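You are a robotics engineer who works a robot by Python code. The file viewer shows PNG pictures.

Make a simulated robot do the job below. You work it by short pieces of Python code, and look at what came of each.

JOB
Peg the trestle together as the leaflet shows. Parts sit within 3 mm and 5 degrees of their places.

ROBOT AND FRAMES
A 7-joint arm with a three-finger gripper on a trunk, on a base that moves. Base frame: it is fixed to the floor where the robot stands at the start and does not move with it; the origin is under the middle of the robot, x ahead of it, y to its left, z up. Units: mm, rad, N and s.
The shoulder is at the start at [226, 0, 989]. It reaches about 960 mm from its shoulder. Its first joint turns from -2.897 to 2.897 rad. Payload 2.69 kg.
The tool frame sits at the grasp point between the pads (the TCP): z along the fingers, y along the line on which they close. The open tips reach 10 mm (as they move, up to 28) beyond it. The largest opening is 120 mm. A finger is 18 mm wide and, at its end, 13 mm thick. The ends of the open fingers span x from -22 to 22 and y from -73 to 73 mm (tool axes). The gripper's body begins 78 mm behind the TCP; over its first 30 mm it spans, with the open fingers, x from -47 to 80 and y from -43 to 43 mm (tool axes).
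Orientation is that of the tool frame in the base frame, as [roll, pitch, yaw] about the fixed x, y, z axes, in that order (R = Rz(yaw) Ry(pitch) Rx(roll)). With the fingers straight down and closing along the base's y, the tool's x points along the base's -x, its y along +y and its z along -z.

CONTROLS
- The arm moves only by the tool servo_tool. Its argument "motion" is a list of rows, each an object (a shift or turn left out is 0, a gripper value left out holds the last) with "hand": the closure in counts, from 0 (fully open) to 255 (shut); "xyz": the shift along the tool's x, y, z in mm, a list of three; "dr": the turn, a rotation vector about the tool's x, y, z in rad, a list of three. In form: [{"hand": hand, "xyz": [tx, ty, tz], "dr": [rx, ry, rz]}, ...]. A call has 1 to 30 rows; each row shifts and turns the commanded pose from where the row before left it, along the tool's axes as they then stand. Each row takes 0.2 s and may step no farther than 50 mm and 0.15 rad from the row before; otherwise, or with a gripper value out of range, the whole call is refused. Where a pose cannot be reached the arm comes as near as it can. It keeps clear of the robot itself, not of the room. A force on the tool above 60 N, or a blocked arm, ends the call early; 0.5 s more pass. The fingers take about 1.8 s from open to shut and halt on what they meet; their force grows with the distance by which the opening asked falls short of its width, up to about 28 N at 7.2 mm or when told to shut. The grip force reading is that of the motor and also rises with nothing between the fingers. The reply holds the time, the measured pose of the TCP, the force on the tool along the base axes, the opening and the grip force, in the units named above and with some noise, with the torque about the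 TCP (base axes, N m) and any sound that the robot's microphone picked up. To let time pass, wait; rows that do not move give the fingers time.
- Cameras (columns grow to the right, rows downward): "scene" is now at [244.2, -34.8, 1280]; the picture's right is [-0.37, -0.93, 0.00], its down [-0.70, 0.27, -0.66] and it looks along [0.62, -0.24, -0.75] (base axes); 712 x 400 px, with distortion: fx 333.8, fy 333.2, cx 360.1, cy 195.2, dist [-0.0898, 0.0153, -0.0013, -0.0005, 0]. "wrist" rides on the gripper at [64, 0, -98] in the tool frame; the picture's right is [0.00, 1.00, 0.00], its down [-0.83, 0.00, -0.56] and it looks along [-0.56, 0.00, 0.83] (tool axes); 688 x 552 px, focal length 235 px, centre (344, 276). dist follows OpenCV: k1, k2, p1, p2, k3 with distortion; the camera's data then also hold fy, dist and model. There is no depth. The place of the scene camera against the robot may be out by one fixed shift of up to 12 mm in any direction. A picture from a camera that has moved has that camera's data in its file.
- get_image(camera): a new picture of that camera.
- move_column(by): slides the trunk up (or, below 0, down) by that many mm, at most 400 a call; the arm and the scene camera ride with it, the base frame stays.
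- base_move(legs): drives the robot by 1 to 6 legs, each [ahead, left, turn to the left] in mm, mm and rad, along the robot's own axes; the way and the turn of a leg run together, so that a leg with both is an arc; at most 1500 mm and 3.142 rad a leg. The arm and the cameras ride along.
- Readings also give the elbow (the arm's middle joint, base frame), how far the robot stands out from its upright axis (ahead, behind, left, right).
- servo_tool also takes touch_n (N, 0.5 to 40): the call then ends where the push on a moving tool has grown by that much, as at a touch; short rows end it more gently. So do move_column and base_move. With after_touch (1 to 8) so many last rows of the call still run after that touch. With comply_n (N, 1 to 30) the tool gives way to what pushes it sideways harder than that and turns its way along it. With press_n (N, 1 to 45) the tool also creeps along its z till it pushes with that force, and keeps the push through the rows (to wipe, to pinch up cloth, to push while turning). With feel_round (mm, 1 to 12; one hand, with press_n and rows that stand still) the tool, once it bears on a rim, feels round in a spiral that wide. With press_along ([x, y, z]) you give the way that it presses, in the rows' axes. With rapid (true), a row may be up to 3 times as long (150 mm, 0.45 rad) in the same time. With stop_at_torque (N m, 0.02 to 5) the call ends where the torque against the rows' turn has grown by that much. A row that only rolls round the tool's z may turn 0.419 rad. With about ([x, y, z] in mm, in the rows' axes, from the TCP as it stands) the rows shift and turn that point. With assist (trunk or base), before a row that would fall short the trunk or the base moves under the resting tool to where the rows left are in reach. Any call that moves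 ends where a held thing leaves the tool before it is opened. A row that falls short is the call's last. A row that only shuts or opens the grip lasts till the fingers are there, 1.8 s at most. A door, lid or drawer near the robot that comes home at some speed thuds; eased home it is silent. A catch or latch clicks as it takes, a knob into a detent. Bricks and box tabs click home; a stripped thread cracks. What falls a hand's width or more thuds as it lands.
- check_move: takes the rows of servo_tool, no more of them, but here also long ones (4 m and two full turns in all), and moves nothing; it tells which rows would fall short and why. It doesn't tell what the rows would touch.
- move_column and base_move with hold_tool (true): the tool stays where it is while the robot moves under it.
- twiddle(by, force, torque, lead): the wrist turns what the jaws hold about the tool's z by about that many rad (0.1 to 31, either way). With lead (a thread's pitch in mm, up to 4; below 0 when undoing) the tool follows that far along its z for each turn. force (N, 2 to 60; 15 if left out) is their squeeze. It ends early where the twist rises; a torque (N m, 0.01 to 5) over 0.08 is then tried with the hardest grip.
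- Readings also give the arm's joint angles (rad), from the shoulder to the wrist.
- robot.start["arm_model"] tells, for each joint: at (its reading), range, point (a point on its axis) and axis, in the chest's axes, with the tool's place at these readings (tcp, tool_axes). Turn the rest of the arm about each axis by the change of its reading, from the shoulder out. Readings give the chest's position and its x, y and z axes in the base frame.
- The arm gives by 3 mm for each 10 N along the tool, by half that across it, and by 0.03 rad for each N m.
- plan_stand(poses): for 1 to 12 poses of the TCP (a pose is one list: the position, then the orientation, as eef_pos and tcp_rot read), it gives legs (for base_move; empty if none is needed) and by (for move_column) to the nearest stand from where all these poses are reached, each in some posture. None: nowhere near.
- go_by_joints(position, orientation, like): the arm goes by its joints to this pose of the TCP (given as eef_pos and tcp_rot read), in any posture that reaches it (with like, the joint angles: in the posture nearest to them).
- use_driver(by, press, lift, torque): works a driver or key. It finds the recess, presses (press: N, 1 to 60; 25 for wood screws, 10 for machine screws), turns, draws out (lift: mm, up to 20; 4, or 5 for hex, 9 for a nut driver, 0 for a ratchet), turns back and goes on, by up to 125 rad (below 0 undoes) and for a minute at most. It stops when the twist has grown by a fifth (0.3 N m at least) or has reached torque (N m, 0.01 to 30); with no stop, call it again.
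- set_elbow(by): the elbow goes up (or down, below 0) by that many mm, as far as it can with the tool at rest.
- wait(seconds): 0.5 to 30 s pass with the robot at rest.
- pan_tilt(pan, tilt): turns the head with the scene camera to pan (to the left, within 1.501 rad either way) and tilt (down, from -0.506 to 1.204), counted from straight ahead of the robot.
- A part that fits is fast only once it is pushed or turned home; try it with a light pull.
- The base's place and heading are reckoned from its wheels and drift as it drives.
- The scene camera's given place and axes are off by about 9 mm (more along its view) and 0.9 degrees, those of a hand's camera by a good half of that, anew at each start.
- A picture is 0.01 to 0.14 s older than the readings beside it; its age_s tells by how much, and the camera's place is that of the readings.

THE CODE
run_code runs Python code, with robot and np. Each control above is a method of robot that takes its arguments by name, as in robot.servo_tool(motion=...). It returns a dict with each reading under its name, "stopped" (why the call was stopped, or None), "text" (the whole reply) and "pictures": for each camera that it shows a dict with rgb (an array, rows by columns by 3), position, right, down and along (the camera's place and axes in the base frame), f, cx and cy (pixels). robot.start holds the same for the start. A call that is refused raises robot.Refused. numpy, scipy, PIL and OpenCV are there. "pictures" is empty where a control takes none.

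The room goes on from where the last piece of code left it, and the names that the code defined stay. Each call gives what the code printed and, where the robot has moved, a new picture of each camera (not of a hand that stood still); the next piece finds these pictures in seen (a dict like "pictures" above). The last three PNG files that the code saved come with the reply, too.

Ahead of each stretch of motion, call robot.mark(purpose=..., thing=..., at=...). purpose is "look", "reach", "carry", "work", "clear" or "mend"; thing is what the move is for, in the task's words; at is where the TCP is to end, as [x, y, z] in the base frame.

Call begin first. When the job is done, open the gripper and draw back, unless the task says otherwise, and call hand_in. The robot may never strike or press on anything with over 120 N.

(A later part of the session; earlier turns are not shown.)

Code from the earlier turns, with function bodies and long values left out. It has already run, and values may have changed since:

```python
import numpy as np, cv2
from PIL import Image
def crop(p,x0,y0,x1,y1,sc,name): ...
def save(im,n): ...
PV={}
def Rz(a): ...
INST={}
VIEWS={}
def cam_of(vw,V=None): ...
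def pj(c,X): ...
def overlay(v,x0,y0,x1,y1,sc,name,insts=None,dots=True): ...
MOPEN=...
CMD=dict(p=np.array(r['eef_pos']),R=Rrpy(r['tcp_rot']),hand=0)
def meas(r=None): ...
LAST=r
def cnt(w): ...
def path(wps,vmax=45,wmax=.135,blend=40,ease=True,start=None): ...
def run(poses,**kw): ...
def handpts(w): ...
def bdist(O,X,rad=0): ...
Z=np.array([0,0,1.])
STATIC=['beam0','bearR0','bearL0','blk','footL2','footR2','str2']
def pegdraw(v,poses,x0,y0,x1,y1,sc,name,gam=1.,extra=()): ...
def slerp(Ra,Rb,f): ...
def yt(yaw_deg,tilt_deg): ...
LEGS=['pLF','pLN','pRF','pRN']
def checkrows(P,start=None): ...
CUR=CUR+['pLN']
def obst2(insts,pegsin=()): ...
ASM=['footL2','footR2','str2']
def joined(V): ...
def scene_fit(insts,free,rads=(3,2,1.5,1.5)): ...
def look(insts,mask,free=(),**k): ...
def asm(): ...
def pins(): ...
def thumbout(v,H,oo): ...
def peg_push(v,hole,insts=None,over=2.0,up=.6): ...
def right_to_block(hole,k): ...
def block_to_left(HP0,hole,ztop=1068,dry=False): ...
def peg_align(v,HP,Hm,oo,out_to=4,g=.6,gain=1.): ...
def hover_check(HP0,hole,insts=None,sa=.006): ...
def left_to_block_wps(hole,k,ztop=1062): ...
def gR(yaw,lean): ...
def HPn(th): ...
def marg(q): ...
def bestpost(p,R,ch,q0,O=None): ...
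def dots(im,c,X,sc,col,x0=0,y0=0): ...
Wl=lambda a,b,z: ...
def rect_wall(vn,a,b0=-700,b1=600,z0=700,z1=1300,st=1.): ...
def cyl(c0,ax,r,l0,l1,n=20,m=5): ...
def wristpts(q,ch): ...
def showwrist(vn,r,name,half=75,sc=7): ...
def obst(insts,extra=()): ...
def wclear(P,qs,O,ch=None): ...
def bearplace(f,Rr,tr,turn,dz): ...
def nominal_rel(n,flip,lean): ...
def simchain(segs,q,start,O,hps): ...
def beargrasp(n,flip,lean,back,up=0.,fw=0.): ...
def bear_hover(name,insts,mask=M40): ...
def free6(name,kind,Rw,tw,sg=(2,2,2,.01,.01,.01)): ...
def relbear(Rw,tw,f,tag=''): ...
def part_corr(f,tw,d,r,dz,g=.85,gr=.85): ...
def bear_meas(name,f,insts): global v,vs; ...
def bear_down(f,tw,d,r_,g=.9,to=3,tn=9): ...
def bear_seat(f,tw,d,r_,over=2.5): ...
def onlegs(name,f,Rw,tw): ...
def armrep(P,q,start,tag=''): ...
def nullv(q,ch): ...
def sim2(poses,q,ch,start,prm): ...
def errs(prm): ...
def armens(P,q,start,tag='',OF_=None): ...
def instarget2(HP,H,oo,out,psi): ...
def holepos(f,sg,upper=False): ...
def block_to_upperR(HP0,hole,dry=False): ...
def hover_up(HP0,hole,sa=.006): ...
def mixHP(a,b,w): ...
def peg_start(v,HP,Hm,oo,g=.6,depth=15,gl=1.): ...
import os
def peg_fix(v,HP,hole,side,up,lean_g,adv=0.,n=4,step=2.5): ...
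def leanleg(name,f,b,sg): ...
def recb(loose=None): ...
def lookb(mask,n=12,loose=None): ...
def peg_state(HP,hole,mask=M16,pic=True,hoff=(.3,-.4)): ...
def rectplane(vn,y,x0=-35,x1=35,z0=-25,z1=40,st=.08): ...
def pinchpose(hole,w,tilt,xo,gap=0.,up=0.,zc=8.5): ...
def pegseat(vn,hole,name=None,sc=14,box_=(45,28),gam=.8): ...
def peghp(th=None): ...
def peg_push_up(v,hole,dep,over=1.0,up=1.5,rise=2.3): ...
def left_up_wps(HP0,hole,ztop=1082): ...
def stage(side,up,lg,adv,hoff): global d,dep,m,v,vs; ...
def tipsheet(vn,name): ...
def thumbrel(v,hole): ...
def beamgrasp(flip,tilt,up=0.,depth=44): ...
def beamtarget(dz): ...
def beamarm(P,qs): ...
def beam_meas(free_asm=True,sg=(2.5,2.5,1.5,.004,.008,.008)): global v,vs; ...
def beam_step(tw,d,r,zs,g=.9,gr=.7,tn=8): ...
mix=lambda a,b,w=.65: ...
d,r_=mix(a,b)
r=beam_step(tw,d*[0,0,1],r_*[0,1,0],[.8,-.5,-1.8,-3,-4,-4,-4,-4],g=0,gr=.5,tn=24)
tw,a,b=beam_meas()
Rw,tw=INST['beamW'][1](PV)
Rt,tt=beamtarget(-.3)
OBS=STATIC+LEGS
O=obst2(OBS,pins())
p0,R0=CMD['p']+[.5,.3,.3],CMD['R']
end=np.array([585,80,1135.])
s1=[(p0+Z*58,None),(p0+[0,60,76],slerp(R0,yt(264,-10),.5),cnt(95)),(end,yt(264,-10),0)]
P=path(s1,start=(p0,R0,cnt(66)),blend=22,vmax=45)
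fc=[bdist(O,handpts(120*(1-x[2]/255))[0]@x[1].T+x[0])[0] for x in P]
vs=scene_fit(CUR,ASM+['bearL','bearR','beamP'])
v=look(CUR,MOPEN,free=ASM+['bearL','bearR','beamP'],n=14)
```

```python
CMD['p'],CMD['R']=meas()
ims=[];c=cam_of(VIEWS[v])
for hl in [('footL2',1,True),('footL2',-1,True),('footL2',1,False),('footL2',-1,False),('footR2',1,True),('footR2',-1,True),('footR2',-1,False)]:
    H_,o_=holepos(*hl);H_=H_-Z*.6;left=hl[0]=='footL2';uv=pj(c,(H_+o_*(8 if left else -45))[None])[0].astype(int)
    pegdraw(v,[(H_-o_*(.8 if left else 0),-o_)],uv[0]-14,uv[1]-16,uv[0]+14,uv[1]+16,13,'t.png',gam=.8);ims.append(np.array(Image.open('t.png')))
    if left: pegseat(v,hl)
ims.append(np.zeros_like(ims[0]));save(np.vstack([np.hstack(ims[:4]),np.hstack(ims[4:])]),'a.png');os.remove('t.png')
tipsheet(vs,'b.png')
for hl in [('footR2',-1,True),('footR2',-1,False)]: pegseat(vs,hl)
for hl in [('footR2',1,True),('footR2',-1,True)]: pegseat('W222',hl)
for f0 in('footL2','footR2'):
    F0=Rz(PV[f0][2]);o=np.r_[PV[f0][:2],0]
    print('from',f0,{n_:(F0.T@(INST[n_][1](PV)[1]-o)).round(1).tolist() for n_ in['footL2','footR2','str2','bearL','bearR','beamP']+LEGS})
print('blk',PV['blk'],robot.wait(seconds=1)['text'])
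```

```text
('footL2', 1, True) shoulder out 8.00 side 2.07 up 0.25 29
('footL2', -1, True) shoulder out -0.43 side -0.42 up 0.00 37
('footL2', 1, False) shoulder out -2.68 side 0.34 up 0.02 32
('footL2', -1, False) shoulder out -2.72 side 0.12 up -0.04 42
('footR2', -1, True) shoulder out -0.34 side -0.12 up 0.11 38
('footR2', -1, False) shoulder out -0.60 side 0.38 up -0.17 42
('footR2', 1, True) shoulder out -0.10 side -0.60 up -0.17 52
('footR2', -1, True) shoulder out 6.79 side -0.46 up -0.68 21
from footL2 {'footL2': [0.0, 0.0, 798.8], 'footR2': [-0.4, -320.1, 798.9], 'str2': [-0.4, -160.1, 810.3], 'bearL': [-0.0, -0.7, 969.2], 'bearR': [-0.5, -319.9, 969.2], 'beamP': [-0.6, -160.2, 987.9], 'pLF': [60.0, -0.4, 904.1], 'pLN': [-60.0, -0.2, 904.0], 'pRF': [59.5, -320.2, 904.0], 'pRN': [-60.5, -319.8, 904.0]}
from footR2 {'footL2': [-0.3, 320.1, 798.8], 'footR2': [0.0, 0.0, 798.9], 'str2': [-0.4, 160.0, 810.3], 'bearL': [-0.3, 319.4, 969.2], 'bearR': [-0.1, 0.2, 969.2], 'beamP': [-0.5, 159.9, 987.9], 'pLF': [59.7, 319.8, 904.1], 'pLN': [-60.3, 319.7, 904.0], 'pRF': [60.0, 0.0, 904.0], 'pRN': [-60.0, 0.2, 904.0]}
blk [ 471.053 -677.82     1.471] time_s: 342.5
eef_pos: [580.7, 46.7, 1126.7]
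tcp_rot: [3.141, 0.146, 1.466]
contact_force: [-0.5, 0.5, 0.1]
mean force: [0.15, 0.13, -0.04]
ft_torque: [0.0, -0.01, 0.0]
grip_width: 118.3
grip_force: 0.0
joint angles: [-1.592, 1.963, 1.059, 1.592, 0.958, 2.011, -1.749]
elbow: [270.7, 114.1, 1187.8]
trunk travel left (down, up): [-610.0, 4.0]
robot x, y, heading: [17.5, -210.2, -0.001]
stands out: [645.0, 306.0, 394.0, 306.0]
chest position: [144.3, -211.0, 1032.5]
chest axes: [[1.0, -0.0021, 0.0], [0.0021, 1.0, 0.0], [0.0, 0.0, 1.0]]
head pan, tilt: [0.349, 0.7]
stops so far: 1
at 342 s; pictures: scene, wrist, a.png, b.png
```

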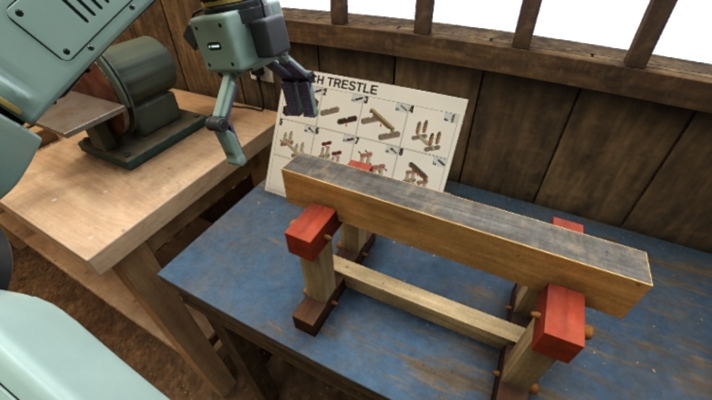

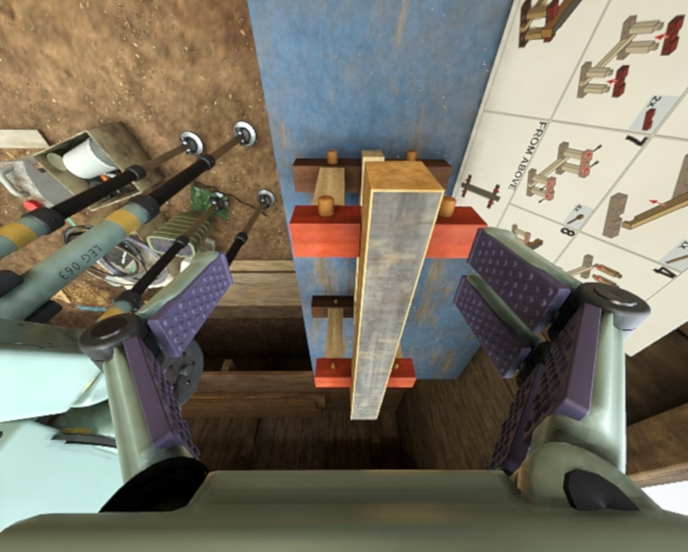

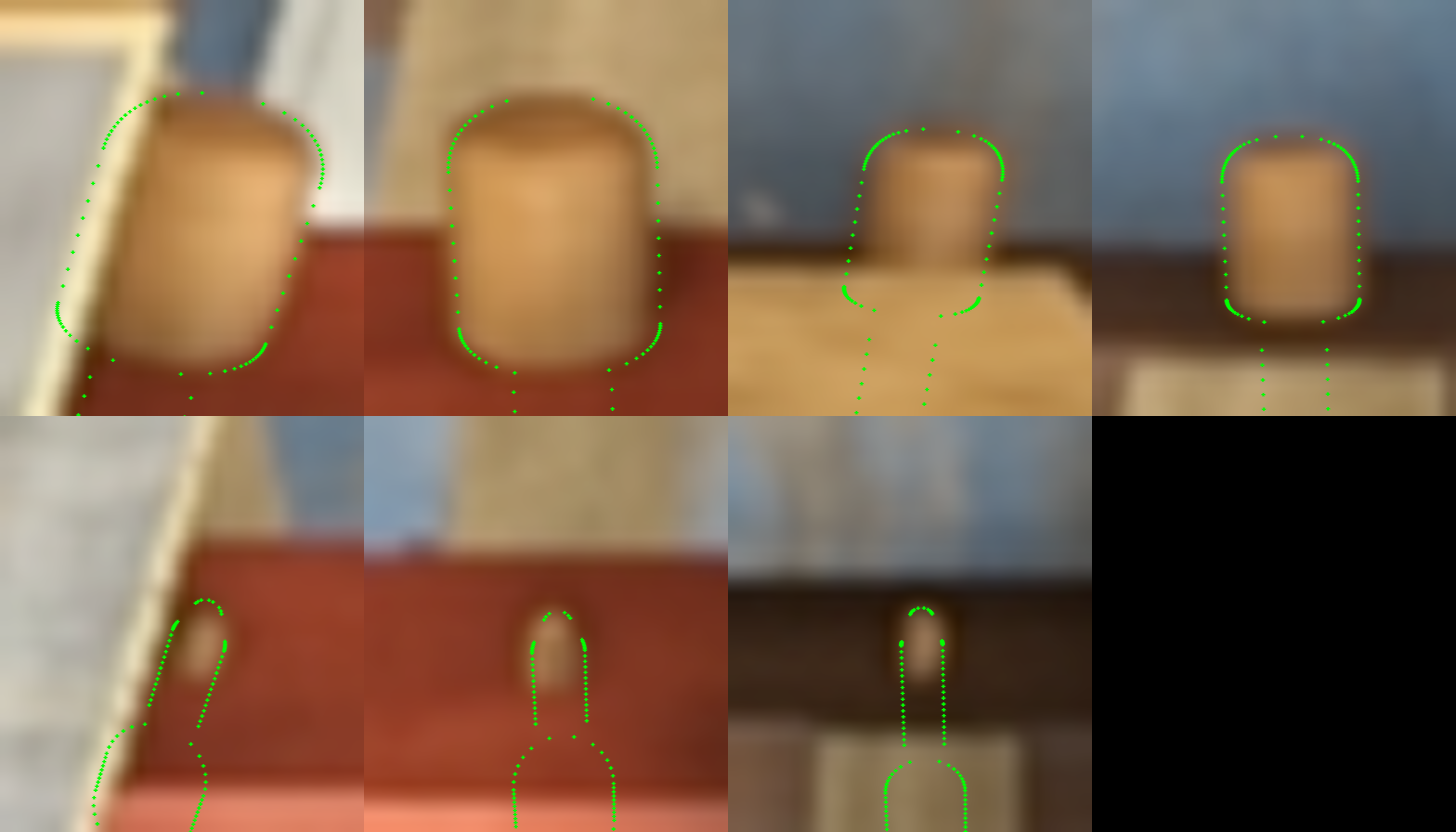

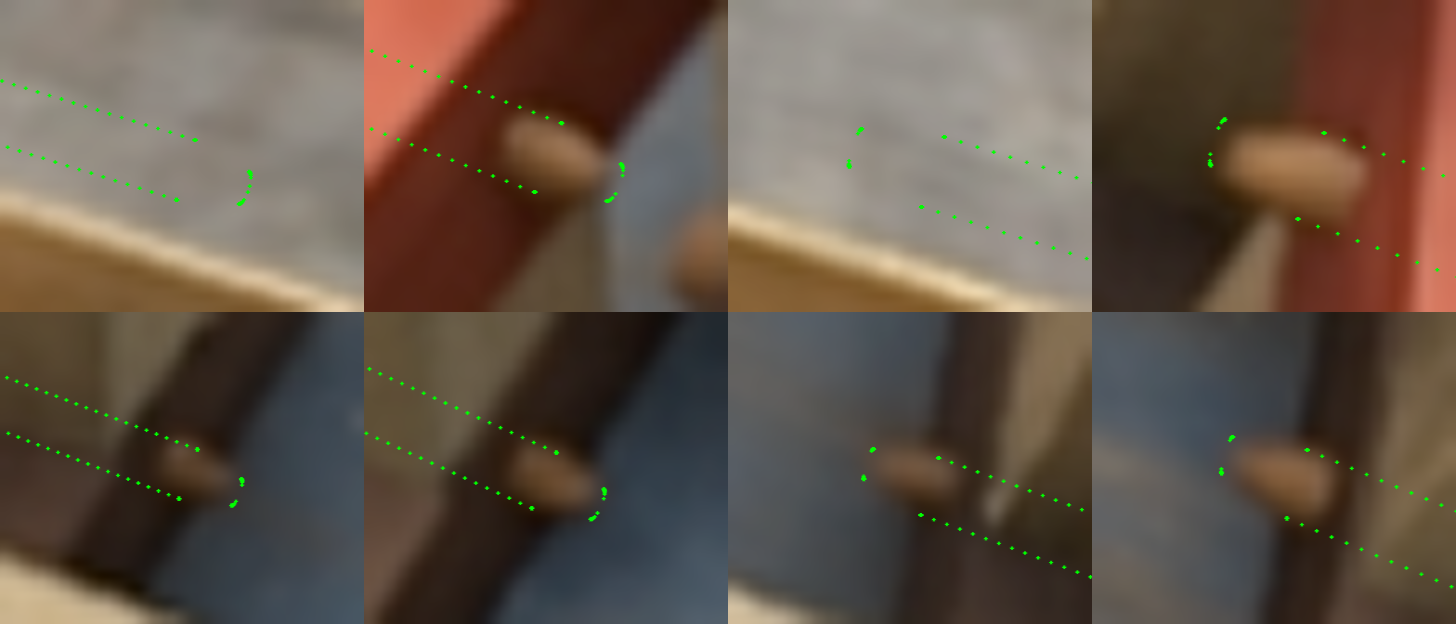

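```python
from PIL import Image
r1 = robot.get_image(camera="scene")
r2 = robot.get_image(camera="wrist")
a = r1["pictures"]["scene"]["rgb"]; b = r2["pictures"]["wrist"]["rgb"]
Image.fromarray(np.asarray(a).astype(np.uint8)).resize((1424,800), Image.LANCZOS).save("final_scene.png")
Image.fromarray(np.asarray(b).astype(np.uint8)).resize((1376,1104), Image.LANCZOS).save("final_wrist.png")
print(r2["text"][:1200])
```

```text
taken
at 342 s; pictures: final_scene.png, final_wrist.png
```

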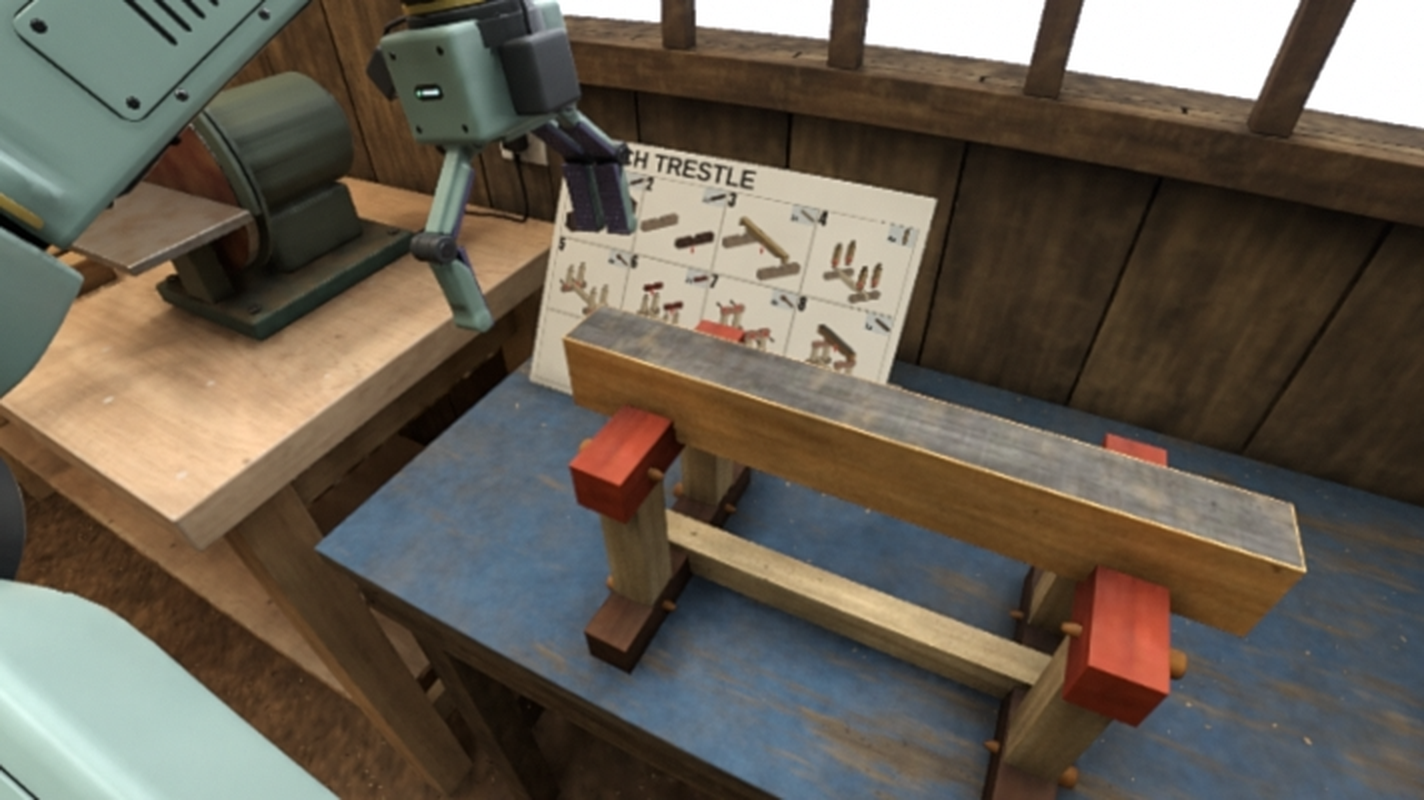

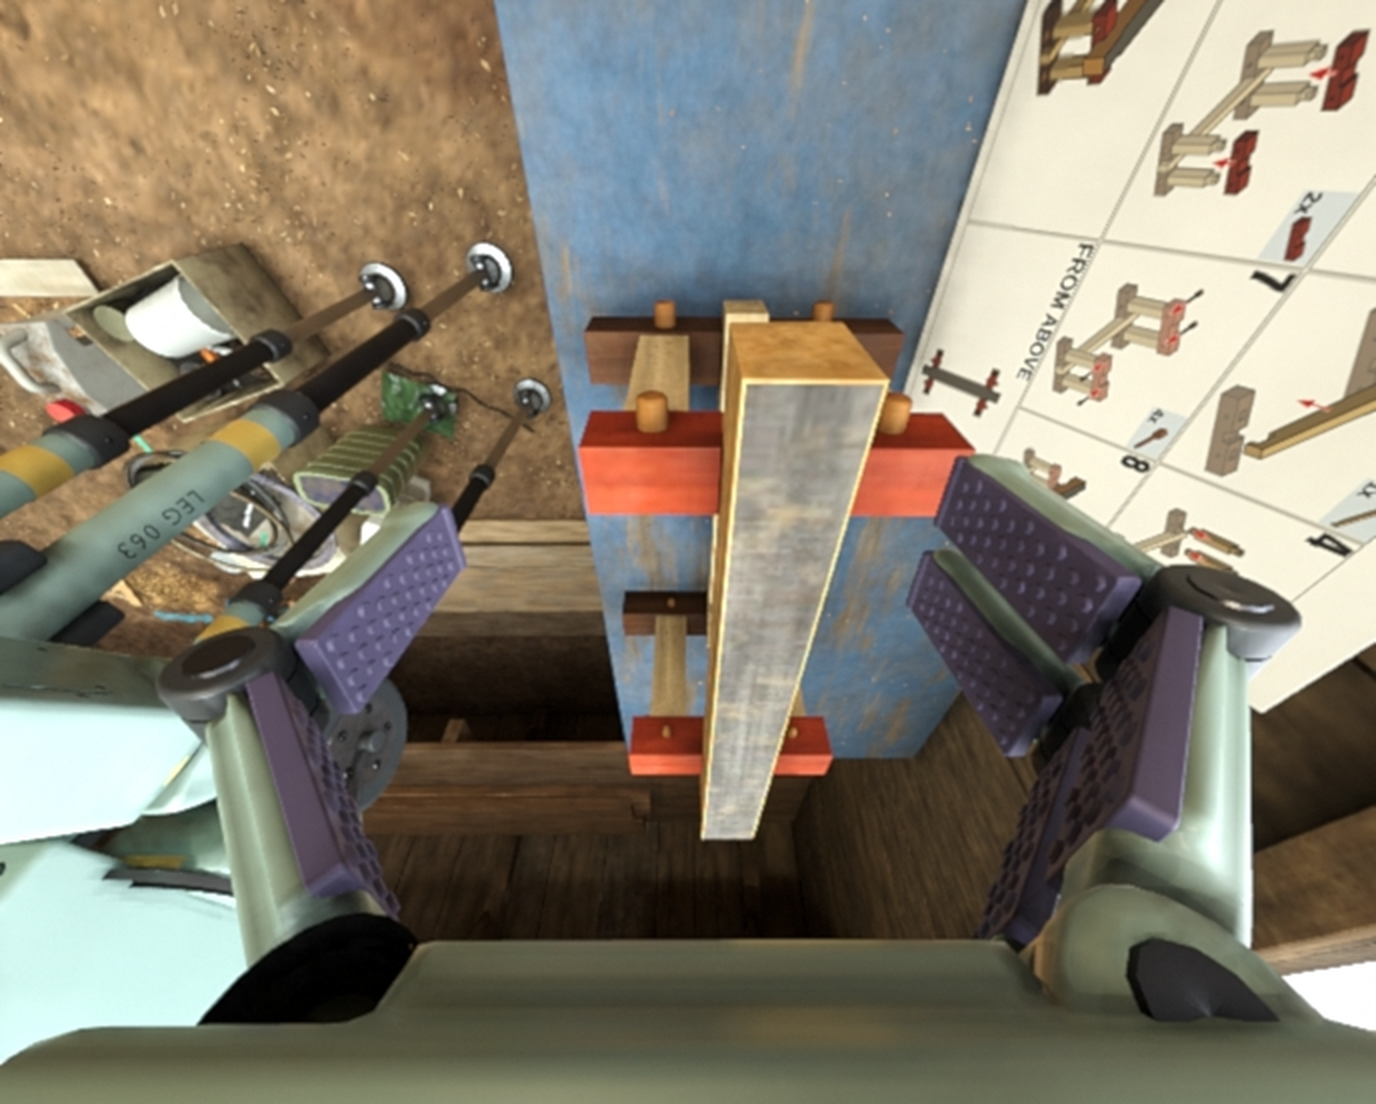

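Request:
hand_in()

```text
Handed in.
```

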